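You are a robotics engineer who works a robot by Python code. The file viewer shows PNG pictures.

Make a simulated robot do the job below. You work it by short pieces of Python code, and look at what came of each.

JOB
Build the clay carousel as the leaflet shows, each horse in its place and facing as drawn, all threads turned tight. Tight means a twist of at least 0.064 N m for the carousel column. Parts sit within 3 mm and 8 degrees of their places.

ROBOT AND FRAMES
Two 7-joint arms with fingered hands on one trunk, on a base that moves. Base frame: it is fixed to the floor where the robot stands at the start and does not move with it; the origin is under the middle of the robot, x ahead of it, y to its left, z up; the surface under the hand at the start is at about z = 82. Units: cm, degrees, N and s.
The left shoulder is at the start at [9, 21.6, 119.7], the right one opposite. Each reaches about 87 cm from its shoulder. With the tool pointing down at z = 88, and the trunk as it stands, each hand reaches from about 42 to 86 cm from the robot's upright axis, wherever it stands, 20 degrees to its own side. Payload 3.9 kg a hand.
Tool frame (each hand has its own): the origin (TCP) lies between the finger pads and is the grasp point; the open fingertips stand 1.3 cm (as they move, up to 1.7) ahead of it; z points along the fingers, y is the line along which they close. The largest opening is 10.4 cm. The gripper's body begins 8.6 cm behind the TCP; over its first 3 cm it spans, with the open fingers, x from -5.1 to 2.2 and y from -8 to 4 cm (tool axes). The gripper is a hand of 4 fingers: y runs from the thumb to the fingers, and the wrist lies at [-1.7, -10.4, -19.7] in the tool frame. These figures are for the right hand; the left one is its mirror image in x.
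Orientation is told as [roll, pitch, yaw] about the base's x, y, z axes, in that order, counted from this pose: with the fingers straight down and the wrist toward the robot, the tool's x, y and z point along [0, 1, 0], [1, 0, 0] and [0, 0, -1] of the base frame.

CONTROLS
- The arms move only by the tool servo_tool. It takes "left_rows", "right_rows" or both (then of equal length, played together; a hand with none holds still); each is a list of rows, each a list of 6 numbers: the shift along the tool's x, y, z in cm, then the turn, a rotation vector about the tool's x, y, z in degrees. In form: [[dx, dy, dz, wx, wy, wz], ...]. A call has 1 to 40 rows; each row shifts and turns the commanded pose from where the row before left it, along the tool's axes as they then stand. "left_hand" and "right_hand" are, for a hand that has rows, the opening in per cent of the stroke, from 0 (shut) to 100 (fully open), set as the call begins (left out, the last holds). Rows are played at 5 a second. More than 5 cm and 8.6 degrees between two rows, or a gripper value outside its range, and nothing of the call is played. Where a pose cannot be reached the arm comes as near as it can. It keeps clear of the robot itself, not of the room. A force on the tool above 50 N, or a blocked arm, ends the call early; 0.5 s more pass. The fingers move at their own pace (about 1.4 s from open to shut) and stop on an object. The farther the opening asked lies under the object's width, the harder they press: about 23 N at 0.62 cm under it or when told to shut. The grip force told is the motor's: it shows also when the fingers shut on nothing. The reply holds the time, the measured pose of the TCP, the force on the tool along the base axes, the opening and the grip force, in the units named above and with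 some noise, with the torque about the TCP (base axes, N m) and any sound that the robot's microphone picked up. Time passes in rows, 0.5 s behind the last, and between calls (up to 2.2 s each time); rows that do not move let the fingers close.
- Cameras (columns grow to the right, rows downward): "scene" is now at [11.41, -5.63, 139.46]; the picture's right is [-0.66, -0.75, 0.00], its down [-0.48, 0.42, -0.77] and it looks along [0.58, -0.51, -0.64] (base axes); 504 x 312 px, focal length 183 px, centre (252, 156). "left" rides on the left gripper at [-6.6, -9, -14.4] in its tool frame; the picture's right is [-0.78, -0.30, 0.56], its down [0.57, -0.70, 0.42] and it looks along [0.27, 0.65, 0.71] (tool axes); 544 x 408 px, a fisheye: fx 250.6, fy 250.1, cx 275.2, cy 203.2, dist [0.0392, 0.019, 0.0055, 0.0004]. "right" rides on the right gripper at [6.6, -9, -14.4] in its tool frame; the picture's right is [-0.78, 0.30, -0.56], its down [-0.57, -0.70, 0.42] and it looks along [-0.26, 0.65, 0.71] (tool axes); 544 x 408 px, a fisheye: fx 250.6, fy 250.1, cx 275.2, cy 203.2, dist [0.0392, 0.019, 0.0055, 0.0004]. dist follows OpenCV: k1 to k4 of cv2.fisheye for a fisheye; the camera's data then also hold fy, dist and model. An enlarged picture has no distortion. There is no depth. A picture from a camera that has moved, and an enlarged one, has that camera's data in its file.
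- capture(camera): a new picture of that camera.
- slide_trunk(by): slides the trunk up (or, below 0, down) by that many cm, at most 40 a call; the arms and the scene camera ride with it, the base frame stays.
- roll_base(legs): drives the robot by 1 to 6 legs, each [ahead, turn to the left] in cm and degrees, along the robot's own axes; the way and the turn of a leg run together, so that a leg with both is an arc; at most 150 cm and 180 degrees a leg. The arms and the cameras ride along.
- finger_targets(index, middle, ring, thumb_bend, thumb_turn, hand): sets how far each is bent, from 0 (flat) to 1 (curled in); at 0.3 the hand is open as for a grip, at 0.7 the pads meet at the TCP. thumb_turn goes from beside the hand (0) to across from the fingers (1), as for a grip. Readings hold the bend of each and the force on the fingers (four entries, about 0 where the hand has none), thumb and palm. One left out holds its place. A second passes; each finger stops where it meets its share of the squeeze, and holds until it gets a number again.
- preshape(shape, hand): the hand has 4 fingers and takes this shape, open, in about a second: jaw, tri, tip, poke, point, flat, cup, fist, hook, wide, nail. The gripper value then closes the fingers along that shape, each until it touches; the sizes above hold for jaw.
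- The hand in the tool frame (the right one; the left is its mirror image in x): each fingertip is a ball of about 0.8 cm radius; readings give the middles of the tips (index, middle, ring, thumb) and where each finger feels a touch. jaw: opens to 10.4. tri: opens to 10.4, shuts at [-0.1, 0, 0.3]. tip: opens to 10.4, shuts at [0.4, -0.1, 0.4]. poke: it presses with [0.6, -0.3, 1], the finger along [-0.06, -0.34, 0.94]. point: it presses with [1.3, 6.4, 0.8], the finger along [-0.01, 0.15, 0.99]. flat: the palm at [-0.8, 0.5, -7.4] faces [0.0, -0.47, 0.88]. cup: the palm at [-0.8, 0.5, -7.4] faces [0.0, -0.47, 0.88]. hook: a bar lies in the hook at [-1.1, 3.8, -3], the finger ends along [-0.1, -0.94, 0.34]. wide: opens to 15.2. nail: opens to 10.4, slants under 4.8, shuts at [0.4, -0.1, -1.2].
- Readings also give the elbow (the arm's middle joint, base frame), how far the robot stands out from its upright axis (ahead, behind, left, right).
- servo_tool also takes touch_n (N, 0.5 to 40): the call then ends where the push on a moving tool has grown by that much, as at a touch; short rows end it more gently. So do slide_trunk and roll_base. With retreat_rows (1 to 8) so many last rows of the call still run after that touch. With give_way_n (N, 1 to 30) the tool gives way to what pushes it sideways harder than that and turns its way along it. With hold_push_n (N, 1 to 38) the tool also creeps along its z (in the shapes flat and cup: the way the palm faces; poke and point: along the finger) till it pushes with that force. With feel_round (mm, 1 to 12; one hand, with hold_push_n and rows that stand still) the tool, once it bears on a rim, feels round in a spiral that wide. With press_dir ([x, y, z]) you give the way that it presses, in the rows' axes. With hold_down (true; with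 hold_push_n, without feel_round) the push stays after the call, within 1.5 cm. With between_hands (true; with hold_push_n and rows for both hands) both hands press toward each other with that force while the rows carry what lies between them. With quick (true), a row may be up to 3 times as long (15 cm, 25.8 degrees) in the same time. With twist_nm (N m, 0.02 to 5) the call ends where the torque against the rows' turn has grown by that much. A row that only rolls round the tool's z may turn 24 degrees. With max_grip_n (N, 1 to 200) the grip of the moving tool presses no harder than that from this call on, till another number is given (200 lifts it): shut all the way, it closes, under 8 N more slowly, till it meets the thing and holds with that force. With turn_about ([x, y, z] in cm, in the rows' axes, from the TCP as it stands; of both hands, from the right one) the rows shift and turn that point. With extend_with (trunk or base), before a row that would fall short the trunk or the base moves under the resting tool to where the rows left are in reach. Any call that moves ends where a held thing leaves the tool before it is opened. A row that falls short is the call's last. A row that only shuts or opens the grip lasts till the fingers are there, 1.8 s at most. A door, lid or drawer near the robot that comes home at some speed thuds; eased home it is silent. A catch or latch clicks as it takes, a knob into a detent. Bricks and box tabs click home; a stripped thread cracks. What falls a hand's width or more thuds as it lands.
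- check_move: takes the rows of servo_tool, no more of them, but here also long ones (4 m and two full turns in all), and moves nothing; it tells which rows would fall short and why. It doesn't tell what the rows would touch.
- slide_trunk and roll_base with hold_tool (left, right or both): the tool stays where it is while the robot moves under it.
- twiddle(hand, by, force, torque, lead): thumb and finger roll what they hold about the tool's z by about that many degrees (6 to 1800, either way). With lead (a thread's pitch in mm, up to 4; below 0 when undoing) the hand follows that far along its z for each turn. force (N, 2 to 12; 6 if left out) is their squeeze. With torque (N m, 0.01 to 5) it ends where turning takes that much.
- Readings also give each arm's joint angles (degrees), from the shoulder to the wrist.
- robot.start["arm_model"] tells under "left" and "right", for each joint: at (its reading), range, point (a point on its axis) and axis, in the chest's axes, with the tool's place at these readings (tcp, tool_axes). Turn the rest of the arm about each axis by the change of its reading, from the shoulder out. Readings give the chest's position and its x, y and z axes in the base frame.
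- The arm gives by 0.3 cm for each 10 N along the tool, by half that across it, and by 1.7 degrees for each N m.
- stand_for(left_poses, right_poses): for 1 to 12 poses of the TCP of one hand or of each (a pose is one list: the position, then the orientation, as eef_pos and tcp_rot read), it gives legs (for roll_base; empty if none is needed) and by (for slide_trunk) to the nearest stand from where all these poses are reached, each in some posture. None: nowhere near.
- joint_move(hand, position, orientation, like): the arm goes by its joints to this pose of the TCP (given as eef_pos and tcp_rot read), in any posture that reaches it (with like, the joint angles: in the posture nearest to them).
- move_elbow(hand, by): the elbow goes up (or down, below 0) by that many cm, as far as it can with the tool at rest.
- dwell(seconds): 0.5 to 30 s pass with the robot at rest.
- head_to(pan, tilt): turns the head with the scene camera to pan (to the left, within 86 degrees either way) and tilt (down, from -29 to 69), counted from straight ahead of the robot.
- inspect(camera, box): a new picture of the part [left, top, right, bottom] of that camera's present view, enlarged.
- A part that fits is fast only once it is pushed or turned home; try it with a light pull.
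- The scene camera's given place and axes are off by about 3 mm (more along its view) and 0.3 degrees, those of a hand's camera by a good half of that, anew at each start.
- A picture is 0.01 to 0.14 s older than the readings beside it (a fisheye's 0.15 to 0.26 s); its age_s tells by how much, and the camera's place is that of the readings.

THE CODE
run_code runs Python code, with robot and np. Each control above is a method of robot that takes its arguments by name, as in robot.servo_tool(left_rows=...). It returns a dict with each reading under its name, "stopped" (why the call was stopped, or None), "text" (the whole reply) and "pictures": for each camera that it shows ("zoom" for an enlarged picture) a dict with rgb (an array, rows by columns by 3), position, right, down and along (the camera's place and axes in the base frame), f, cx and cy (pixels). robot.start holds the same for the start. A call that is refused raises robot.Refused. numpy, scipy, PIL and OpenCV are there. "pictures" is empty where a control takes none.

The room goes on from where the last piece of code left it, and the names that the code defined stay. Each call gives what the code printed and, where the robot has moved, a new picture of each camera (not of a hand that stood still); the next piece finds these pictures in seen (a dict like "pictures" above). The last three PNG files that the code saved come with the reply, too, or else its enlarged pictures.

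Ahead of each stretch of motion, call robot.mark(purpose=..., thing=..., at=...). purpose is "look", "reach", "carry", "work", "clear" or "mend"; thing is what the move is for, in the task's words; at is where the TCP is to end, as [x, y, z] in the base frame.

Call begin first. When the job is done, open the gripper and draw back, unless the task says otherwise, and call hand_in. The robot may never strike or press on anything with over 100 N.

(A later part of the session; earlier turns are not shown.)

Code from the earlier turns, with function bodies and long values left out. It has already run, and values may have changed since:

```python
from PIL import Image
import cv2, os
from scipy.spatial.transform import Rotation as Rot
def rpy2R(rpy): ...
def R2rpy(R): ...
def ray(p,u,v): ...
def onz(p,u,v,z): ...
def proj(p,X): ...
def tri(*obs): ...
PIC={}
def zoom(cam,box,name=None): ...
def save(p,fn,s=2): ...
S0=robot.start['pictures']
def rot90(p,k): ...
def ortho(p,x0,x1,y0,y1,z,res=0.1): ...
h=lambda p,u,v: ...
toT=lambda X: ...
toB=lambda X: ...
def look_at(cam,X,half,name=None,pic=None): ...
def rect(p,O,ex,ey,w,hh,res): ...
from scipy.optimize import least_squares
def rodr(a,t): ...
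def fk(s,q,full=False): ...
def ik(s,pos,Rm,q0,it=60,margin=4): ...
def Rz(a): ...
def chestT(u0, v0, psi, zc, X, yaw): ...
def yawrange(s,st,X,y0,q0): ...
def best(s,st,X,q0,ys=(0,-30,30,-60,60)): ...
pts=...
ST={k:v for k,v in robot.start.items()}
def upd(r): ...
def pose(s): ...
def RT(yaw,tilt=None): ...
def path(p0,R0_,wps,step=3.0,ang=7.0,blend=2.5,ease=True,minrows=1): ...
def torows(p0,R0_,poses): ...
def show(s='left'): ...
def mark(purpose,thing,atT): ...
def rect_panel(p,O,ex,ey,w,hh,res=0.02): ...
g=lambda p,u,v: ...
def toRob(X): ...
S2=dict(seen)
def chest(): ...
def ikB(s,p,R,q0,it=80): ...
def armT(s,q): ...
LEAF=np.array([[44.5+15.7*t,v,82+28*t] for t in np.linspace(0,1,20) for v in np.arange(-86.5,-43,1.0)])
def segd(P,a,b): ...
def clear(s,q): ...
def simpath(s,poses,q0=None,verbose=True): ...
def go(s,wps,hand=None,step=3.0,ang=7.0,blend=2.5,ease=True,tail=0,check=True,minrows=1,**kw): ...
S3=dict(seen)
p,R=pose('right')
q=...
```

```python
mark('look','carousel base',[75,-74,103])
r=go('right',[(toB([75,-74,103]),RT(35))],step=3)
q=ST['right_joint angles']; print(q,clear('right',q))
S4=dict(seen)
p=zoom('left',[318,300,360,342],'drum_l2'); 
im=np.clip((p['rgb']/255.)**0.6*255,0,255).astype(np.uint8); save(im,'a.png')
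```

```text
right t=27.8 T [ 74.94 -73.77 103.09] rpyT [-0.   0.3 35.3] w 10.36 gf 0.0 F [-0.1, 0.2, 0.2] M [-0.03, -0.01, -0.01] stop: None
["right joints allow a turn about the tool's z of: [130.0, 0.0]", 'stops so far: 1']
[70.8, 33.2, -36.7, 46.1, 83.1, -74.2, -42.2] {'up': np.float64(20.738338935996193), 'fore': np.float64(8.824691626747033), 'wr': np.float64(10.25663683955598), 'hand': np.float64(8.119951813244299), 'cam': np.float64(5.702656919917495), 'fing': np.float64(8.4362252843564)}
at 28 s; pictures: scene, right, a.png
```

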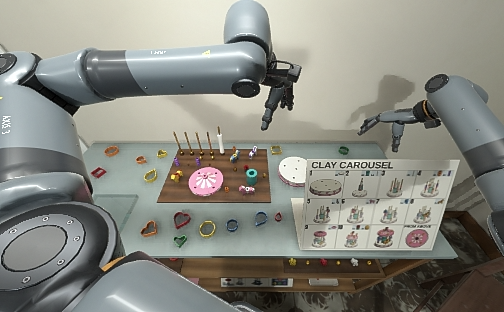

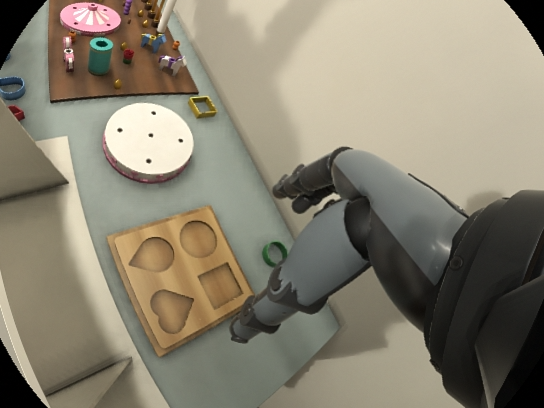

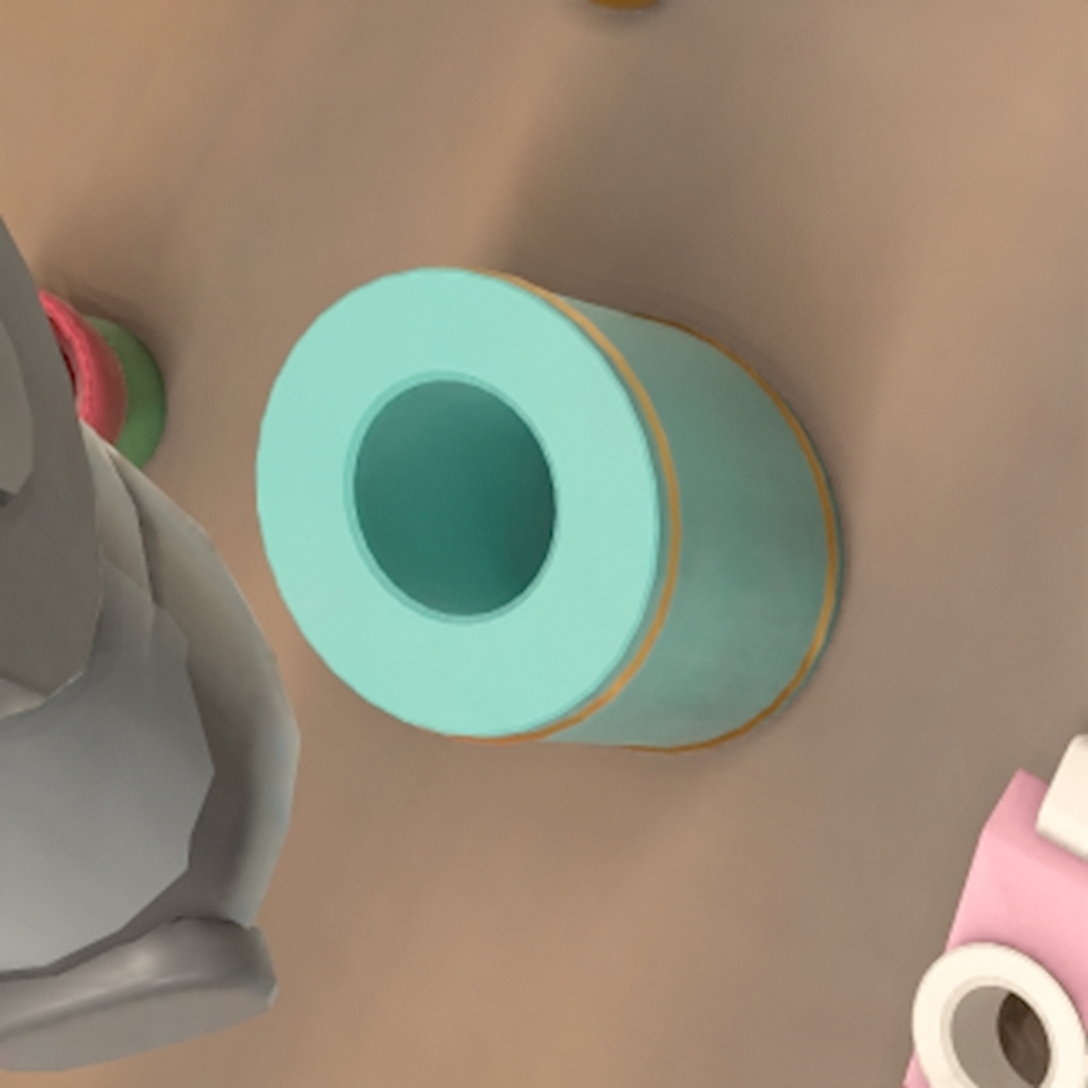

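```python
def camR(p): 
    M=np.array([p['right'],p['down'],p['along']],float).T; U,_,V=np.linalg.svd(M); return U@V
for s in ('left','right'):
    p,R=pose(s); c=robot.capture(camera=s)['pictures'][s]
    print(s,R.T@(c['position']-p),(R.T@camR(c)).T.round(4))
    st=robot.start; p=np.array(st[s+'_eef_pos']);R=rpy2R(st[s+'_tcp_rot']);c=S0[s]
    print(s,R.T@(c['position']-p),(R.T@camR(c)).T.round(4))
for S in (S2,S3,S4): print({k:(v['position'],v['along']) for k,v in S.items()})
print(PIC['drum_l2']['position'],PIC['base_l2']['position'],S2['left']['position'])
cR=robot.capture(camera='right')['pictures']['right']
print(proj(cR,toB([[77.5,-48,85],[77.5,-48,101],[77.5,-43,98],[77.5,-53,98],[82.5,-48,98],[72.5,-48,98]])))
zoom('right',[100,88,196,184],'base_r4'); zoom('right',[40,0,200,110],'parts_r4')
save(PIC['base_r4'],'a.png',1);save(PIC['parts_r4'],'b.png',2);save(PIC['base_s2'],'c.png',2)
```

```text
left [ -6.67  -9.02 -14.42] [[-0.78 -0.3   0.56]
 [ 0.57 -0.7   0.42]
 [ 0.27  0.65  0.71]]
left [ -6.62  -9.12 -14.22] [[-0.78 -0.3   0.56]
 [ 0.57 -0.7   0.42]
 [ 0.26  0.65  0.72]]
right [  6.58  -8.96 -14.31] [[-0.77  0.3  -0.56]
 [-0.57 -0.7   0.42]
 [-0.27  0.65  0.71]]
right [  6.54  -8.97 -14.41] [[-0.78  0.3  -0.56]
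 [-0.57 -0.7   0.42]
 [-0.27  0.65  0.71]]
{'scene': (array([ 11.04, -37.39, 144.69]), array([ 0.64, -0.3 , -0.71])), 'right': (array([-15.57, -77.89, 133.9 ]), array([ 0.23, -0.66, -0.71])), 'left': (array([ 35.44, -56.54, 132.51]), array([ 0.56, -0.42, -0.71]))}
{'scene': (array([ 11.07, -37.4 , 144.66]), array([ 0.64, -0.3 , -0.71])), 'right': (array([ 21.38, -93.56, 130.85]), array([ 0.68, -0.15, -0.71])), 'left': (array([ 35.46, -56.55, 132.49]), array([ 0.56, -0.42, -0.71]))}
{'scene': (array([ 11.07, -37.4 , 144.66]), array([ 0.64, -0.3 , -0.71])), 'right': (array([ 21.38, -93.56, 130.85]), array([ 0.68, -0.15, -0.71])), 'left': (array([ 35.46, -56.55, 132.49]), array([ 0.56, -0.42, -0.71]))}
[ 35.45 -56.55 132.5 ] [ 35.44 -56.54 132.51] [ 35.44 -56.54 132.51]
[[149.03 129.14]
 [178.4   45.61]
 [161.37  42.62]
 [182.29  91.4 ]
 [204.46  67.16]
 [132.19  63.57]]
at 28 s; pictures: a.png, b.png, c.png
```

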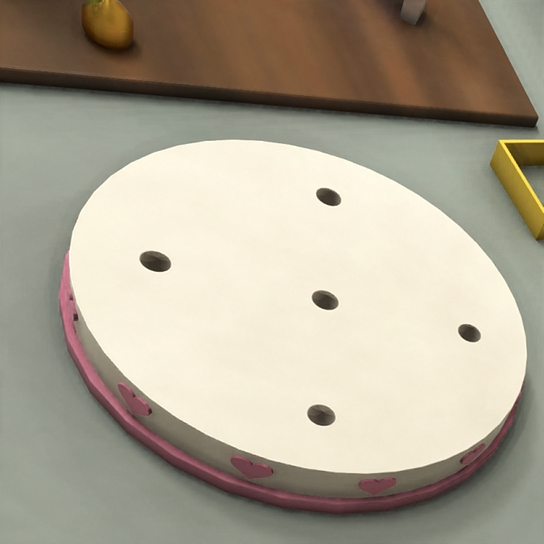

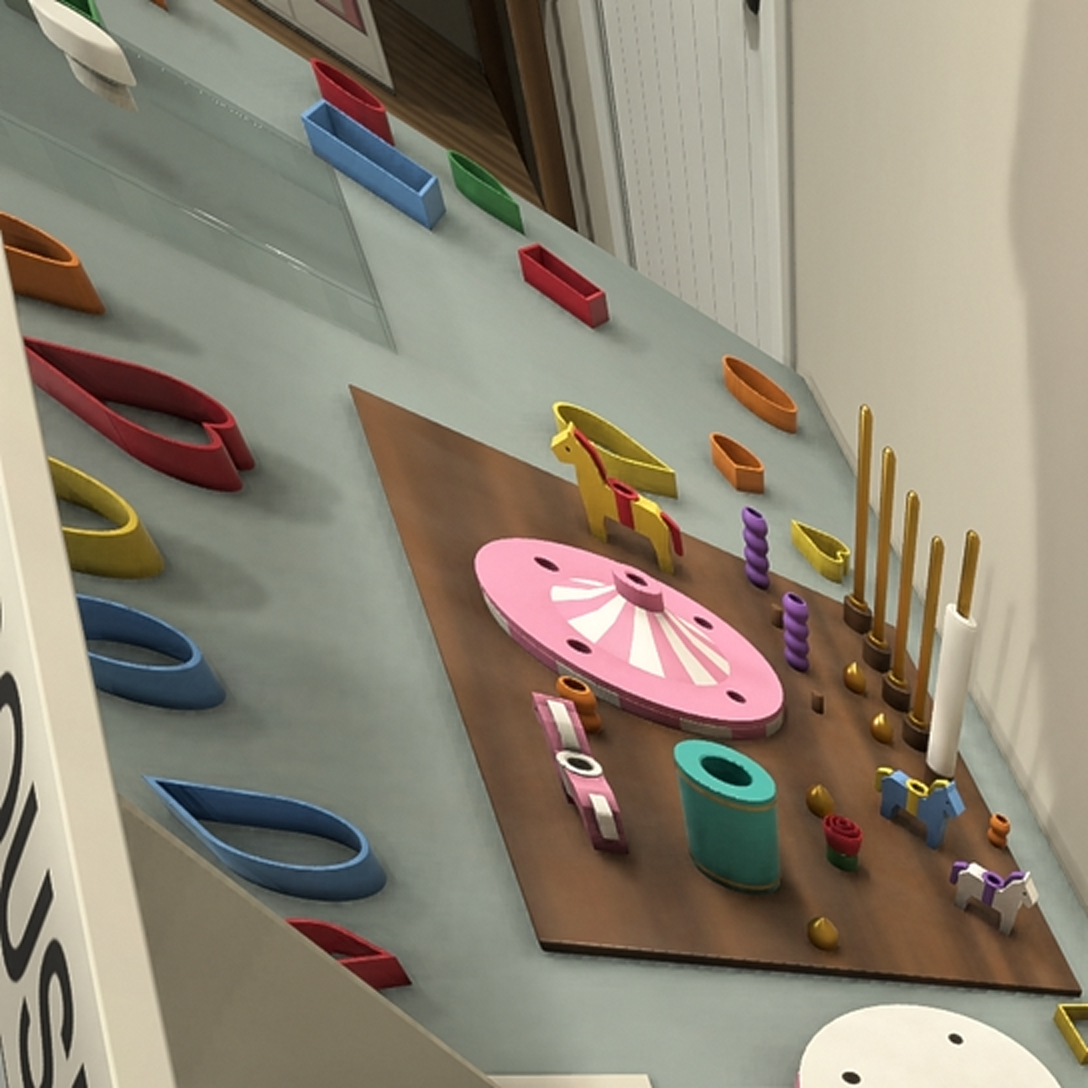

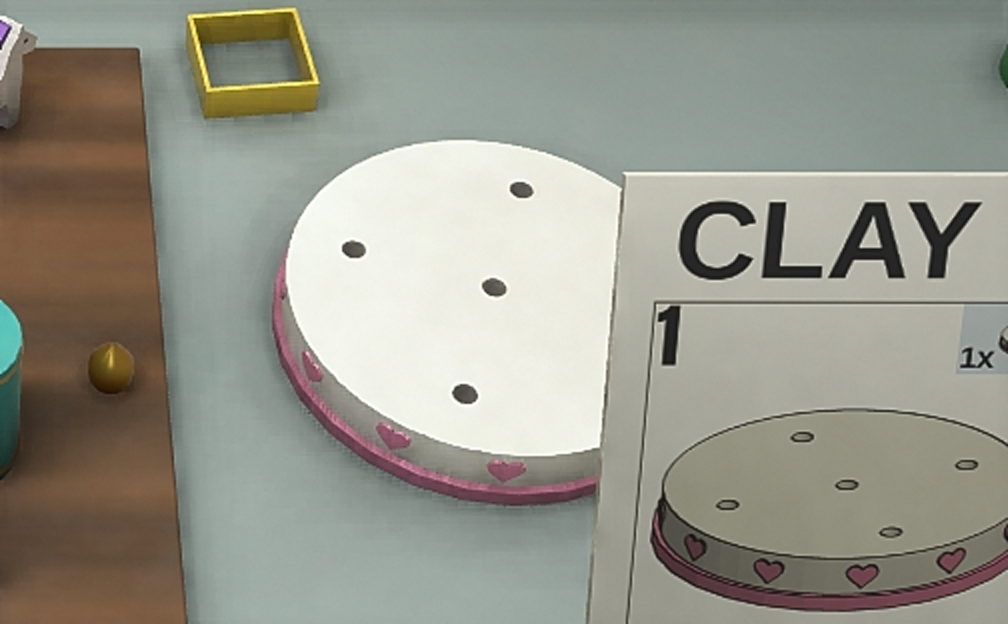

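```python
from scipy import ndimage as ndi
def blob(p,u,v,rad=14,ch=None,frac=0.5,dbg=False):
    im=np.array(p['rgb'],float); g=im.mean(2) if ch is None else im[...,ch]
    x0,y0=int(max(0,u-rad)),int(max(0,v-rad)); w=g[y0:int(v+rad)+1,x0:int(u+rad)+1]
    w=cv2.resize(w,None,fx=4,fy=4,interpolation=cv2.INTER_CUBIC)
    bg=np.median(np.r_[w[0],w[-1],w[:,0],w[:,-1]]); 
    m=w<(bg+w.min())/2; lab,n=ndi.label(m); 
    if n==0: return None
    cs=ndi.center_of_mass(m,lab,range(1,n+1)); sz=ndi.sum(m,lab,range(1,n+1))
    i=int(np.argmin([np.hypot(c[1]/4+x0-u,c[0]/4+y0-v)+(1000 if s<0.15*max(sz) else 0) for c,s in zip(cs,sz)]))
    fg=np.percentile(w[lab==i+1],75); m=w<bg+(fg-bg)*frac; lab2,n=ndi.label(m); j=lab2[int(cs[i][0]),int(cs[i][1])]
    m=ndi.binary_fill_holes(lab2==j); ys,xs=np.nonzero(m)
    return (xs.mean()+.5)/4+x0,(ys.mean()+.5)/4+y0,np.sqrt(m.sum()/np.pi)/4
OBS=[];CAMOF={}
def add(key,cam,d,scale=1,auto=(),rad=14,sig=0.7,ch=None):
    CAMOF[key]=cam
    for n,(u,v) in d.items():
        u/=scale;v/=scale;s=sig
        if auto=='all' or n in auto:
            b=blob(PIC[key],u,v,rad,ch); 
            if np.hypot(b[0]-u,b[1]-v)>3: print('far',key,n,b,u,v)
            u,v=b[:2]; s=0.25
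        OBS.append((key,n,u,v,s))
RH=('h1','h2','h3','h4')
add('base_l2','left',dict(bC=(468,481),bB=(290,330),bR=(663,289),bF=(674,655),bL=(277,668)),2,'all',22)
add('base_r4','right',dict(bC=(325,300),bB=(469,333),bR=(321,415),bF=(155,261),bL=(328,196)),1,'all',24)
add('base_s2','scene',dict(bC=(494,287),bB=(521,189),bF=(465,393),bL=(353,249)),2,'all',11)
add('s2','scene',dict(bC=(234,167.5),bB=(226,138),bR=(288,170),bF=(241,200),bL=(180,165.5)),1,'all',8)
Hs={n:toB(x) for n,x in dict(bC=(77.8,-48.2,85),bB=(82.66,-50,85),bR=(75.96,-53.07,85),bF=(72.96,-46.25,85),bL=(79.6,-43.3,85)).items()}
for n in Hs: Hs[n]=tri(*[(PIC[k],u,v) for k,m,u,v,s in OBS if m==n])[0]
add('base_r3','right',{n:proj(PIC['base_r3'],X) for n,X in Hs.items()},1,'all',18)
add('r0a','right',{n:a for n,(a,b) in pts.items()} if isinstance(pts,dict) else {},2,RH,12,ch=0) if False else None
P0=dict(p1top=((611,70),(303,792)),p2top=((669,152),(373,759)),p3top=((730,234),(453,721)),p4top=((790,316),(543,679)),coltop=((897,358),(675,571)),
 roofc=((446,517),(632,943)),h1=((301,508),(570,1028)),h2=((437,476),(524,950)),h3=((528,604),(668,910)),h4=((402,651),(736,993)),or1=((464,753),(912,966)),or2=((801,620),(687,720)),pu1=((422,232),(336,926)),pu2=((536,390),(476,878)),yh=((312,303),(400,991)),bh=((756,658),(775,751)))
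P0={k:v for k,v in P0.items() if not k.endswith('top')}
add('r0a','right',{n:a for n,(a,b) in P0.items()},2,RH,11,ch=0)
add('r0a','right',dict(drum=(730,871),ph=(578,928),peg1=(453,361),peg2=(563,514)),2)
add('l0a','left',{n:b for n,(a,b) in P0.items()},2,RH,9,ch=0)
add('l0a','left',dict(wh=(968,650),corBR=(1046,594),corBL=(279,891)),2)
add('parts_l2','left',dict(h3=(276,751),h4=(455,945),h2=(174,968)),2,'all',17,ch=0)
add('parts_l2','left',dict(roofc=(261,980),or1=(550,803),ph=(691,565),drum=(516.5,390),corFR=(966,360),peg2=(115,729)),2)
add('parts_l2b','left',dict(h3=(1054,614),h2=(927,884)),2,'all',17,ch=0)
add('parts_l2b','left',dict(roofc=(1032,898),pu2=(701,769),peg2=(857,588),peg1=(696,914),corBL=(413,833)),2)
add('parts_s2','scene',dict(h1=(482,742),h2=(524,586),h3=(712,586),h4=(685,742)),3,'all',9,ch=0)
add('parts_s2','scene',dict(roofc=(587,614),or1=(828,749),or2=(910,298),pu1=(264,425),pu2=(505,424),yh=(283,593),bh=(917,388),wh=(1120,348),ph=(1057,758),drum=(1103,583),corBL=(298,318),corBR=(1268,319),corFR=(1316,906),corFL=(58,906)),3)
add('parts_r3','right',dict(h1=(384,514),h2=(565,555),h3=(611,655),h4=(431,623)),2,'all',11,ch=0)
add('parts_r3','right',dict(roofc=(497,533),or1=(435,685),or2=(945,775),pu1=(622,394),pu2=(680,513),yh=(465,395),bh=(840,752),wh=(939,869),ph=(457,799),drum=(623,794),corFL=(143,301),corBR=(1056,1002)),2)
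add('parts_r4','right',dict(roofc=(637,580),or1=(575,685),pu1=(754,513),pu2=(795,598),yh=(622,488),bh=(919,789),wh=(993,879),ph=(580,764),drum=(725,771),corFL=(349,385),corFR=(540,942)),2)
add('parts_r4','right',dict(h1=(546,564),h2=(703,623),h3=(735,696),h4=(579,647)),2,'all',9,ch=0)
CAL={c:np.zeros(6) for c in('left','right','scene')}
def fix(p,cam,cal=None):
    d=(CAL if cal is None else cal)[cam]; R=camR(p); q=dict(p)
    q['position']=np.array(p['position'])+R@d[:3]; R2=R@Rot.from_rotvec(d[3:],degrees=True).as_matrix()
    q['right'],q['down'],q['along']=R2.T; return q
def FX(key): return fix(PIC[key],CAMOF[key])
PT={}
def bundle(verbose=True):
    names=sorted({o[1] for o in OBS if sum(1 for k in OBS if k[1]==o[1])>1}); ob=[o for o in OBS if o[1] in names]
    X0=np.array([tri(*[(FX(k),u,v) for k,m,u,v,s in ob if m==n])[0] for n in names]); cams=['left','right','scene']
    keys=sorted({o[0] for o in ob}); grp={k:[o for o in ob if o[0]==k] for k in keys}
    def res(x):
        cal={c:x[6*i:6*i+6] for i,c in enumerate(cams)}; X=x[18:].reshape(-1,3); r=[]
        for k in keys:
            g=grp[k]; uv=np.atleast_2d(proj(fix(PIC[k],CAMOF[k],cal),X[[names.index(o[1]) for o in g]]))
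            r.append(((uv-[[o[2],o[3]] for o in g])/np.array([o[4] for o in g])[:,None]).ravel())
        r.append(x[:12]/np.tile([.18]*3+[.18]*3,2)); r.append(x[12:18]/[.3,.3,.6,.3,.3,.3])
        return np.concatenate(r)
    sol=least_squares(res,np.r_[np.concatenate([CAL[c] for c in cams]),X0.ravel()],loss='soft_l1',f_scale=2)
    sd=np.sqrt(np.diag(np.linalg.inv(sol.jac.T@sol.jac)))
    for i,c in enumerate(cams):
        CAL[c]=sol.x[6*i:6*i+6]
        if verbose: print(c,CAL[c].round(3).tolist(),'sd',sd[6*i:6*i+6].round(2))
    for i,n in enumerate(names): PT[n]=toT(sol.x[18+3*i:21+3*i])
    r=sol.fun;i=0
    for k in keys:
        n=len(grp[k]); rr=r[i:i+2*n].reshape(-1,2)*np.array([o[4] for o in grp[k]])[:,None]; i+=2*n
        if verbose: print(k,'rms %.2f'%np.sqrt((rr**2).mean()),'mean',rr.mean(0),[(o[1],e.round(1).tolist()) for o,e in zip(grp[k],rr) if np.abs(e).max()>1.3])
bundle()
for n in PT: print(n,PT[n])
```

```text
far base_r3 bC (np.float64(305.7678647158609), np.float64(264.8710771840543), np.float64(9.686167402676475)) 301.6331783950975 256.4305275014556
far base_r3 bB (np.float64(430.0649239543726), np.float64(284.14787705956905), np.float64(8.859079032957709)) 427.24613410573454 276.4432593344754
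far base_r3 bR (np.float64(305.6250468077139), np.float64(368.78920146040065), np.float64(10.308046317403052)) 299.76169056837455 364.20054148610154
far base_r3 bF (np.float64(165.675088028169), np.float64(243.09555457746478), np.float64(10.630146264057032)) 159.82984439192398 233.94667094703243
far base_r3 bL (np.float64(305.90958969465646), np.float64(168.8806655534351), np.float64(9.13220620552083)) 302.0643796575109 160.22775396994564
left [0.039, 0.014, 0.221, -0.094, -0.103, -0.003] sd [0.11 0.08 0.13 0.07 0.07 0.03]
right [0.058, 0.22, -0.342, 0.28, -0.525, 0.108] sd [0.08 0.07 0.13 0.03 0.02 0.02]
scene [0.216, 0.427, -0.354, -0.243, 0.026, 0.044] sd [0.09 0.12 0.12 0.08 0.06 0.03]
base_l2 rms 0.09 mean [0. 0.] []
base_r3 rms 0.22 mean [0.08 0.11] []
base_r4 rms 0.13 mean [-0.04 -0.08] []
base_s2 rms 0.10 mean [-0.03  0.08] []
l0a rms 0.36 mean [-0.07 -0.03] []
parts_l2 rms 0.29 mean [-0.11  0.13] []
parts_l2b rms 0.38 mean [0.18 0.11] []
parts_r3 rms 0.41 mean [-0.06 -0.37] []
parts_r4 rms 0.46 mean [0.05 0.38] []
parts_s2 rms 0.35 mean [0.09 0.13] []
r0a rms 0.71 mean [0.47 0.07] [('or1', [1.4, 1.0]), ('or2', [2.7, -0.1])]
s2 rms 0.10 mean [-0.   -0.07] []
bB [ 82.2  -50.32  84.22]
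bC [ 77.32 -48.49  84.24]
bF [ 72.44 -46.66  84.27]
bL [ 79.14 -43.61  84.26]
bR [ 75.5  -53.38  84.23]
bh [ 83.92 -21.39  85.93]
corBL [91.61  7.3  82.65]
corBR [ 91.86 -36.49  82.55]
corFL [61.72  6.99 82.88]
corFR [ 62.02 -36.63  82.47]
drum [ 71.43 -29.13  88.56]
h1 [67.69 -6.62 84.05]
h2 [75.03 -6.57 83.99]
h3 [ 75.09 -13.9   83.96]
h4 [ 67.75 -13.95  83.99]
or1 [ 66.78 -19.31  84.91]
or2 [ 90.64 -20.48  84.73]
peg1 [80.76 -0.38 83.7 ]
peg2 [80.88 -9.92 83.6 ]
ph [ 65.73 -27.52  85.91]
pu1 [80.64  4.25 87.14]
pu2 [80.8  -5.23 87.09]
roofc [ 71.45 -10.24  86.85]
wh [ 86.41 -29.71  85.94]
yh [72.93  1.57 86.15]
at 28 s; pictures: none, as the robot has not moved
```

```python
mark('reach','carousel column',[88,-15.3,94])
r=upd(robot.preshape(shape='tip',hand='left'))
print(ST['left_fingertips'],ST['left_bend'],ST['left_grip_width'])
def triT(*obs,s=2): 
    X,e=tri(*[(FX(k),u/(s if len(o)==0 else o[0]),v/(s if len(o)==0 else o[0])) for k,u,v,*o in obs]); return toT(X),e
print('coltop',triT(('r0a',899,357),('l0a',677,570),('parts_l2b',426,261),('parts_s2',736,69,3),('parts_r3',913,458),('parts_r4',973,531)))
print('p1',triT(('r0a',613,68),('l0a',302,790),('parts_l2b',123,980),('parts_s2',246,129,3),('parts_r3',768,264),('parts_r4',865,404)))
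print('p2',triT(('r0a',671,150),('l0a',373,757),('parts_l2b',223,796),('parts_s2',369,129,3),('parts_r3',800,323),('parts_r4',889,447)))
print('p3',triT(('r0a',732,232),('l0a',454,719),('parts_l2b',319,615),('parts_s2',491,129,3),('parts_r3',832,384),('parts_r4',913,491)))
print('p4',triT(('r0a',792,314),('l0a',544,677),('parts_l2b',413,441),('parts_s2',615,129,3),('parts_r3',865,446),('parts_r4',938,536)))
print('shaft top',triT(('r0a',835,426),('l0a',648,651),('parts_l2b',556,265),('parts_s2',750,163,3),('parts_r3',897,542),('parts_r4',961,613)))
```

```text
[[-1.19, 5.79, 0.26], [1.11, -0.28, -4.16], [2.97, -0.78, -5.1], [0.02, -5.97, 0.13]] [0.32, 0.9, 0.93, 0.3, 0.98] 9.81
coltop (array([ 87.88, -15.08,  99.15]), [0.1, 0.07, 0.11, 0.03, 0.03, 0.07])
p1 (array([87.69,  4.35, 96.35]), [0.06, 0.08, 0.02, 0.07, 0.06, 0.09])
p2 (array([87.74, -0.41, 96.31]), [0.11, 0.06, 0.05, 0.08, 0.03, 0.11])
p3 (array([87.78, -5.22, 96.3 ]), [0.09, 0.06, 0.07, 0.06, 0.06, 0.08])
p4 (array([87.84, -9.97, 96.27]), [0.09, 0.05, 0.06, 0.07, 0.07, 0.09])
shaft top (array([ 87.83, -15.07,  94.67]), [0.08, 0.03, 0.05, 0.01, 0.05, 0.11])
at 29 s; pictures: scene, left
```

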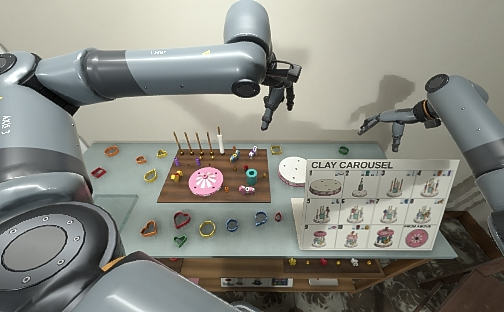

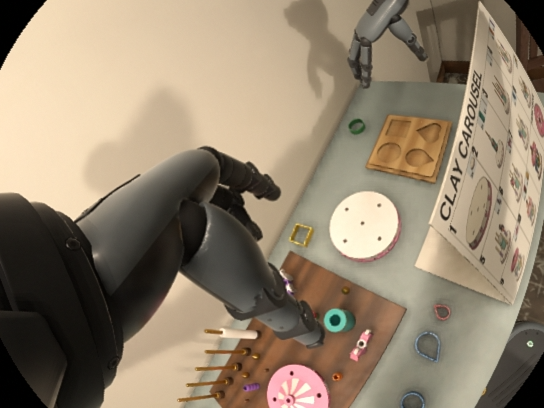

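```python
LOG={'left':[],'right':[]}
MT={'left':np.array([-6.6,-9,-14.4]),'right':np.array([6.6,-9,-14.4])}; MR={}
CAMNOW={}
def logpair(s,st,c):
    p=np.array(st[s+'_eef_pos']);R=rpy2R(st[s+'_tcp_rot']); LOG[s].append((R.T@(c['position']-p),R.T@camR(c)))
def upd(r):
    for k,v in r.items():
        if k!='pictures': ST[k]=v
    for s in ('left','right'):
        c=r['pictures'].get(s) or robot.capture(camera=s)['pictures'][s]
        CAMNOW[s]=c
        if len(LOG[s])<60: logpair(s,ST,c); setmount()
    if 'scene' in r['pictures']: CAMNOW['scene']=r['pictures']['scene']
    TIPS.append((ST['left_shape'],ST['left_grip_width'],ST['left_grip_force'],ST['left_fingertips']))
    return r
TIPS=[]
def setmount():
    # the two mounts are mirror images: pool them
    M=np.diag([-1,1,1.]); Rs=[m for _,m in LOG['left']]+[M@m@M for _,m in LOG['right']]
    MR['left']=Rot.from_matrix(np.array(Rs)).mean().as_matrix(); MR['right']=M@MR['left']@M
for s in ('left','right'):
    logpair(s,robot.start,S0[s]); CAMNOW[s]=robot.capture(camera=s)['pictures'][s]; logpair(s,ST,CAMNOW[s])
setmount(); print(MR['left'].T.round(4).tolist(), [np.degrees(Rot.from_matrix(MR[s].T@m).as_rotvec()) for s in LOG for _,m in LOG[s]])
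def campose(s,c):
    R=camR(c)@MR[s].T; return np.array(c['position'])-R@MT[s],R
def pose(s): return campose(s,CAMNOW[s])
def tcp_for(XT,R,off): return toB(XT)-R@np.array(off,float)
OFF=np.array([-0.4,-0.1,0.4])
R=RT(-45)
wps=[(tcp_for([80,-20,110],RT(-42),OFF),RT(-42)),(tcp_for([87.85,-15.07,101.5],R,OFF),R)]
p,R1=pose('left'); simpath('left',path(p,R1,wps,blend=5))
mark('reach','carousel column',[88,-15,102])
r=go('left',wps,hand=38,blend=5)
print(ST['left_fingertips'],ST['left_joint angles'])
```

```text
[[-0.7758, -0.2962, 0.5571], [0.5725, -0.7017, 0.4241], [0.2653, 0.648, 0.714]] [array([-0.03,  0.09, -0.  ]), array([ 0.02, -0.05,  0.01]), array([0.01, 0.04, 0.04]), array([-0.  ,  0.  , -0.03])]
ikerr 0.02 {'up': 40.2, 'fore': 24.3, 'wr': 24.8, 'hand': 17.1, 'cam': 20.9, 'fing': 13.0} q [ 60.  88. -66.  93.  99. -43.  -4.]
left t=32.0 T [ 88.39 -14.85 101.76] rpyT [ -0.33   0.08 -44.85] w 3.93 gf 0.0 F [-0.3, 0.1, -0.4] M [0.03, -0.01, -0.06] stop: None
["left joints allow a turn about the tool's z of: [60.0, -170.0]", 'stops so far: 1']
[[-0.87, 2.58, 0.46], [1.17, -0.23, -4.6], [3.08, -0.72, -5.38], [-0.06, -2.93, 0.32]] [59.7, 87.4, -65.2, 91.6, 99.7, -43.9, -4.9]
at 32 s; pictures: scene, left
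```

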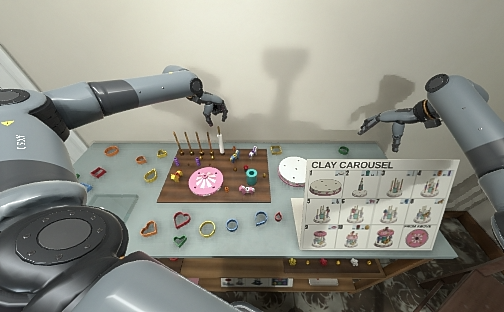

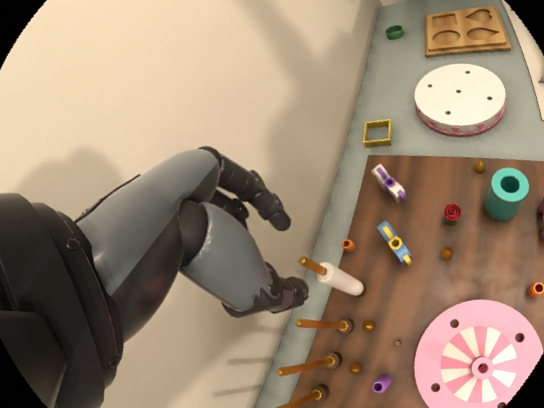

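```python
def snap(cam,XT,half,name,margin=True):
    """enlarged picture about a table-frame point"""
    c=robot.capture(camera=cam)['pictures'][cam]; u,v=proj(fix(c,cam),toB(XT)); H,W=c['rgb'].shape[:2]
    hw=half; hh=half if cam!='scene' else half*312/504
    u=np.clip(u,hw,W-hw); v=np.clip(v,hh,H-hh)
    zoom(cam,[u-hw,v-hh,u+hw,v+hh],name); CAMOF[name]=cam; POSE[name]=pose('left'); TIPAT[name]=np.array(ST['left_fingertips'])
    return FX(name)
POSE={};TIPAT={}
def circ(c,r,n=48,R=np.eye(3)): 
    t=np.linspace(0,2*np.pi,n+1); return np.array(c)+r*np.stack([np.cos(t),np.sin(t),0*t],1)@R.T
def draw(name,fn,ptsT=(),lines=(),s=2,tips=True,gamma=0.8,crop=None):
    p=FX(name); im=cv2.resize((np.clip((np.array(p['rgb'])/255.)**gamma,0,1)*255).astype(np.uint8),None,fx=s,fy=s,interpolation=cv2.INTER_CUBIC)
    def pl(uv,col): cv2.polylines(im,[np.round((uv*s-0.5)*16).astype(np.int32)],False,col,1,cv2.LINE_AA,4)
    for X in ptsT:
        u=proj(p,toB(X)); d=5/s; pl(np.array([u-[d,0],u+[d,0]]),(0,255,0)); pl(np.array([u-[0,d],u+[0,d]]),(0,255,0))
    for L in lines: pl(proj(p,toB(np.array(L))),(0,255,255))
    if tips and name in POSE:
        o,R=POSE[name]
        for t in TIPAT[name][[0,1,3]]:
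            c=o+R@t; d=c-p['position']; d/=np.linalg.norm(d); a=np.cross(d,[0.3,0.2,1]);a/=np.linalg.norm(a)
            pl(proj(p,circ(c,0.8,32,np.c_[a,np.cross(d,a),d])),(255,0,0))
    if crop: im=im[crop[1]:crop[3],crop[0]:crop[2]]
    if fn: Image.fromarray(im).save(fn)
    return im
snap('left',[87.85,-15.07,99],65,'c1'); snap('scene',[87.85,-15.07,101],42,'c1s')
col=np.array([87.85,-15.07,0])
PP=[[87.69,4.35,96.35],[87.74,-.41,96.31],[87.78,-5.22,96.3],[87.84,-9.97,96.27],col+[0,0,99.15]]
draw('c1','a.png',PP+list(PT.values()),[circ(col+[0,0,94.6],0.9),circ(col+[0,0,84.1],0.9)])
draw('c1s','b.png',PP,s=3)
snap('left',[78,-22,85],120,'c1w'); draw('c1w','c.png',PP+list(PT.values()));
snap('left',[77.3,-48.5,84],55,'c1b'); snap('left',[71.5,-10,84],65,'c1r');snap('left',[84,-25,86],55,'c1h');snap('left',[73,-29,86],55,'c1d');snap('left',[85,-5,86],55,'c1p');
```

```text
at 32 s; pictures: a.png, b.png, c.png
```

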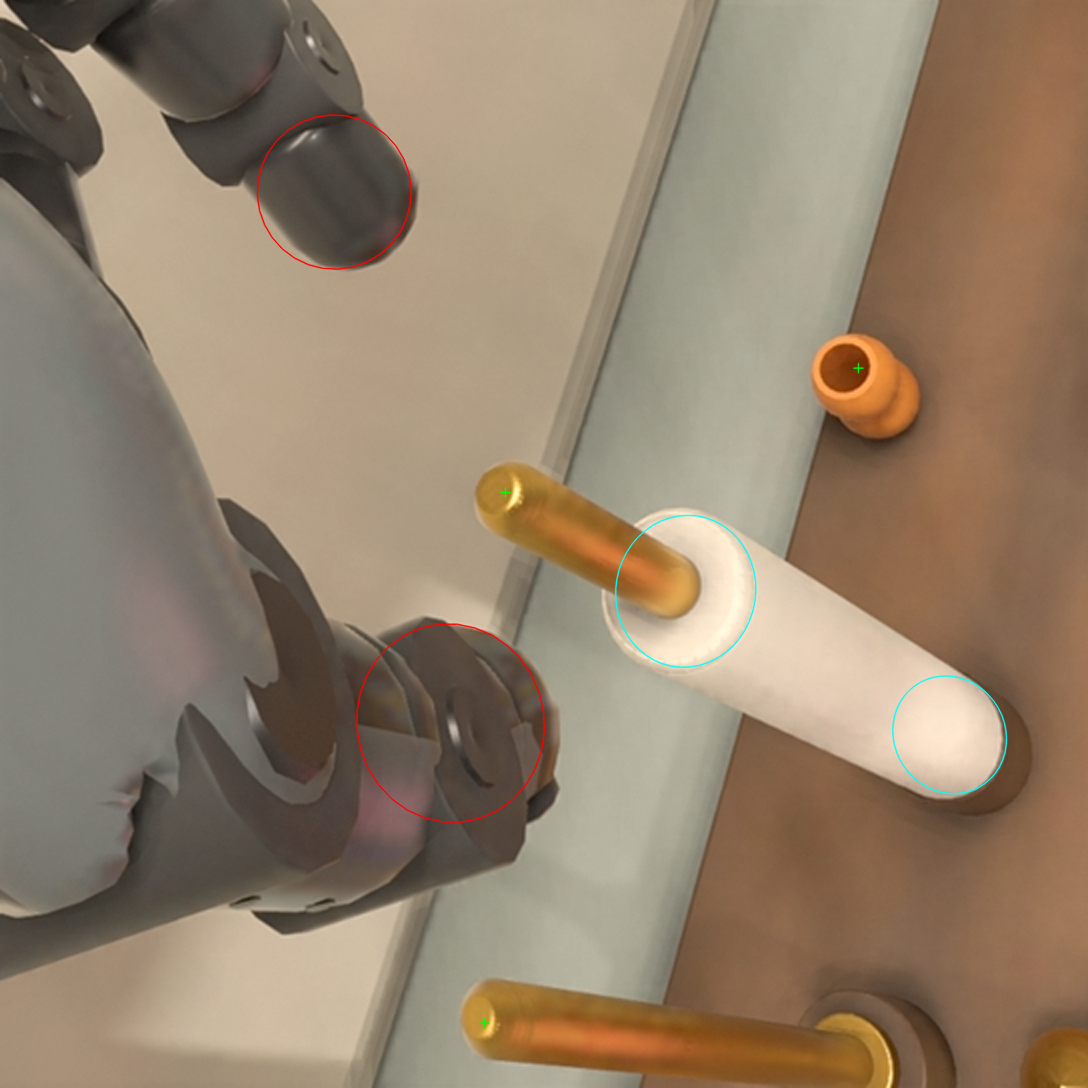

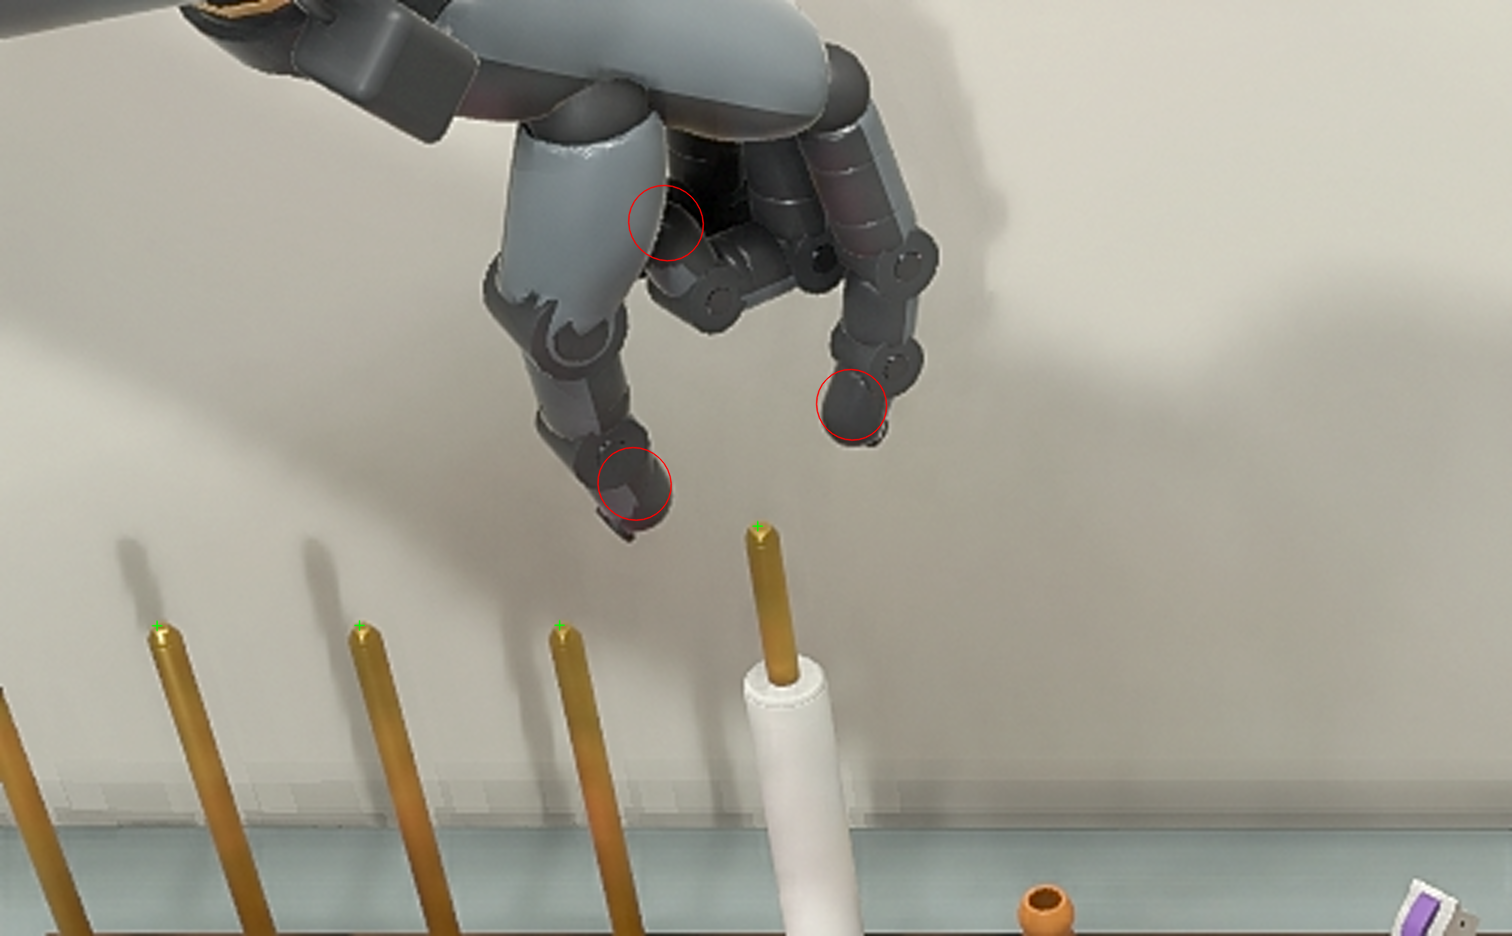

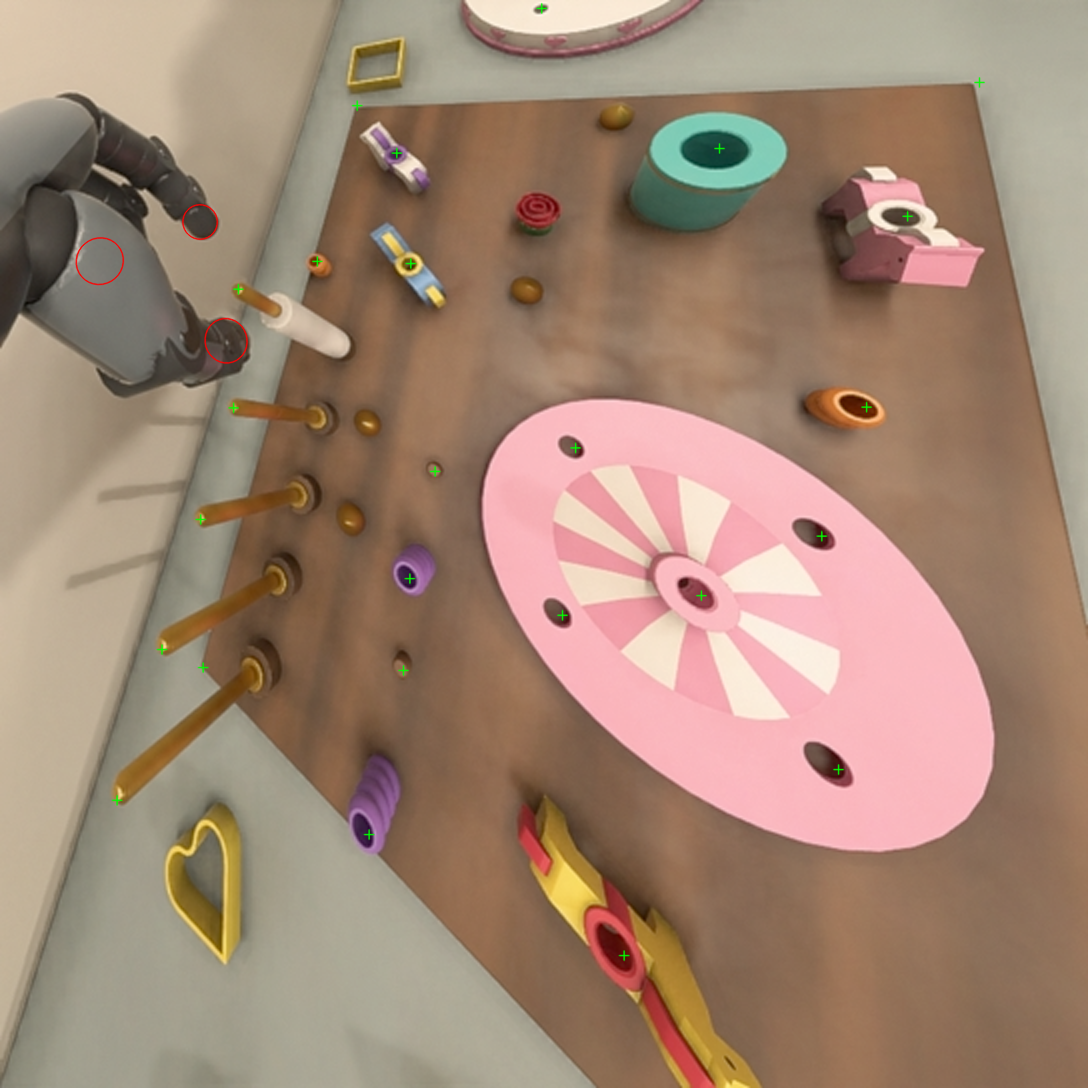

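```python
def autoadd(key,names,rad,ch=None):
    p=FX(key); d={}
    for n in names:
        uv=proj(p,toB(PT[n])); H,W=p['rgb'].shape[:2]
        if rad<uv[0]<W-rad and rad<uv[1]<H-rad:
            b=blob(PIC[key],*uv,rad,ch); print(key,n,(np.array(b[:2])-uv).round(1),round(b[2],1)); OBS.append((key,n,b[0],b[1],0.25))
BH=('bC','bB','bL','bF','bR')
autoadd('c1b',BH,20); autoadd('c1r',RH,24,0)
add('c1','left',dict(or2=(845,367),coltop=(499,492),p4top=(479,1020)),2)
add('c1w','left',dict(drum=(715,149),ph=(902,217),or1=(859,407),roofc=(696,592),yh=(613,946),pu1=(365,833),pu2=(408,578),bh=(409,263),wh=(396,154),corBR=(357,107),corFR=(973,85),peg2=(434,468),peg1=(401,668)),2)
for key,sc_,d in [('r0a',2,[(613,68),(671,150),(732,232),(792,314),(899,357)]),('l0a',2,[(302,790),(373,757),(454,719),(544,677),(677,570)]),('parts_l2b',2,[(127,980),(227,795),(323,614),(417,441),(430,261)]),('parts_s2',3,[(246,131),(369,131),(491,131),(615,131),(736,71)]),('parts_r3',2,[(768,266),(800,325),(832,386),(865,448),(913,460)]),('parts_r4',2,[(865,405),(889,448),(913,492),(938,537),(973,532)])]:
    add(key,CAMOF[key],dict(zip(['p1top','p2top','p3top','p4top','coltop'],d)),sc_,sig=1.0)
add('c1s','scene',dict(p2top=(162,627),p3top=(362,626),p4top=(563,626),coltop=(760,526),or2=(1045,898)),3)
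PRE={'r0a','l0a','s2'}; WOFF=np.zeros(3)
def bundle(verbose=True):
    global WOFF
    names=sorted({o[1] for o in OBS if sum(1 for k in OBS if k[1]==o[1])>1}); ob=[o for o in OBS if o[1] in names]
    X0=np.array([tri(*[(FX(k),u,v) for k,m,u,v,s in ob if m==n])[0] for n in names]); cams=['left','right','scene']
    keys=sorted({o[0] for o in ob}); grp={k:[o for o in ob if o[0]==k] for k in keys}
    idx={k:[names.index(o[1]) for o in grp[k]] for k in keys}
    def res(x):
        cal={c:x[6*i:6*i+6] for i,c in enumerate(cams)}; X=x[21:].reshape(-1,3); r=[]
        for k in keys:
            g=grp[k]; Xk=X[idx[k]]
            if k in PRE: Xk=Xk@Rz(x[20]).T+[x[18],x[19],0]
            uv=np.atleast_2d(proj(fix(PIC[k],CAMOF[k],cal),Xk))
            r.append(((uv-[[o[2],o[3]] for o in g])/np.array([o[4] for o in g])[:,None]).ravel())
        r.append(x[:12]/np.tile([.18]*3+[.18]*3,2)); r.append(x[12:18]/[.3,.3,.6,.3,.3,.3]); r.append(x[18:21]/0.5)
        return np.concatenate(r)
    sol=least_squares(res,np.r_[np.concatenate([CAL[c] for c in cams]),WOFF,X0.ravel()],loss='soft_l1',f_scale=2)
    sd=np.sqrt(np.diag(np.linalg.inv(sol.jac.T@sol.jac))); WOFF=sol.x[18:21]
    for i,c in enumerate(cams):
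        CAL[c]=sol.x[6*i:6*i+6]
        if verbose: print(c,CAL[c].round(3).tolist(),'sd',sd[6*i:6*i+6].round(2))
    print('pre-drive offset',WOFF)
    for i,n in enumerate(names): PT[n]=toT(sol.x[21+3*i:24+3*i])
    r=sol.fun;i=0
    for k in keys:
        n=len(grp[k]); rr=r[i:i+2*n].reshape(-1,2)*np.array([o[4] for o in grp[k]])[:,None]; i+=2*n
        if verbose: print(k,'rms %.2f'%np.sqrt((rr**2).mean()),'mean',rr.mean(0),[(o[1],e.round(1).tolist()) for o,e in zip(grp[k],rr) if np.abs(e).max()>1.5])
bundle()
print({n:PT[n].round(2).tolist() for n in PT})
```

```text
c1b bC [-1.5  1. ] 7.6
c1b bB [-0.9  0.9] 6.5
c1b bL [-1.5  0.7] 7.7
c1b bF [-2.6  1.2] 9.1
c1b bR [-1.5  1.2] 7.5
c1r h1 [-7.5 -4. ] 14.7
c1r h2 [-3.6 -1.6] 9.8
c1r h3 [-3.2 -0.6] 8.4
c1r h4 [-6.  -1.4] 12.3
left [-0.134, -0.037, 0.421, 0.037, 0.048, 0.034] sd [0.08 0.06 0.11 0.03 0.04 0.03]
right [0.059, 0.197, -0.109, 0.133, -0.433, 0.183] sd [0.08 0.07 0.11 0.02 0.02 0.03]
scene [0.159, 0.019, -0.235, -0.468, 0.146, 0.031] sd [0.11 0.13 0.11 0.08 0.07 0.04]
pre-drive offset [-0.03  0.07 -0.07]
base_l2 rms 0.23 mean [0.06 0.14] []
base_r3 rms 0.23 mean [-0.08  0.01] []
base_r4 rms 0.11 mean [0.04 0.02] []
base_s2 rms 0.05 mean [0.01 0.01] []
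c1 rms 0.21 mean [0.22 0.15] []
c1b rms 0.17 mean [-0.13 -0.16] []
c1r rms 0.15 mean [0.17 0.07] []
c1s rms 0.37 mean [-0.38  0.21] []
c1w rms 0.39 mean [-0.05  0.07] []
l0a rms 0.42 mean [0.13 0.17] []
parts_l2 rms 0.33 mean [-0.19  0.05] []
parts_l2b rms 0.46 mean [ 0.17 -0.16] []
parts_r3 rms 0.62 mean [ 0.09 -0.52] [('or2', [1.6, -0.2])]
parts_r4 rms 0.61 mean [0.05 0.64] [('yh', [0.7, 1.5])]
parts_s2 rms 0.30 mean [0.09 0.05] []
r0a rms 0.84 mean [ 0.63 -0.14] [('or2', [3.8, -0.5]), ('bh', [1.6, -0.4])]
s2 rms 0.06 mean [-0.    0.01] []
{'bB': [82.37, -50.47, 84.18], 'bC': [77.51, -48.63, 84.19], 'bF': [72.64, -46.79, 84.21], 'bL': [79.34, -43.75, 84.19], 'bR': [75.67, -53.5, 84.2], 'bh': [84.25, -21.49, 85.73], 'corBL': [92.13, 7.34, 82.25], 'corBR': [92.13, -36.63, 82.4], 'corFL': [62.12, 7.1, 82.55], 'corFR': [62.26, -36.71, 82.32], 'drum': [71.71, -29.22, 88.39], 'h1': [68.06, -6.62, 83.75], 'h2': [75.42, -6.58, 83.7], 'h3': [75.45, -13.95, 83.7], 'h4': [68.09, -13.98, 83.74], 'or1': [67.09, -19.36, 84.69], 'or2': [91.13, -20.61, 84.53], 'peg1': [81.16, -0.4, 83.4], 'peg2': [81.19, -10.05, 83.45], 'ph': [66.0, -27.61, 85.75], 'pu1': [81.08, 4.33, 86.83], 'pu2': [81.18, -5.25, 86.82], 'roofc': [71.8, -10.28, 86.61], 'wh': [86.7, -29.82, 85.78], 'yh': [73.38, 1.63, 85.81], 'coltop': [88.27, -15.17, 98.93], 'p1top': [88.12, 4.35, 96.02], 'p2top': [88.14, -0.47, 96.02], 'p3top': [88.19, -5.27, 96.02], 'p4top': [88.27, -10.04, 95.99]}
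at 32 s; pictures: none, as the robot has not moved
```

```python
col=PT['coltop']*[1,1,0]
draw('c1','a.png',list(PT.values()),[circ(col+[0,0,94.45],0.95),circ(col+[0,0,83.8],0.95)])
draw('c1s','b.png',list(PT.values()),s=3);
```

```text
at 32 s; pictures: a.png, b.png
```

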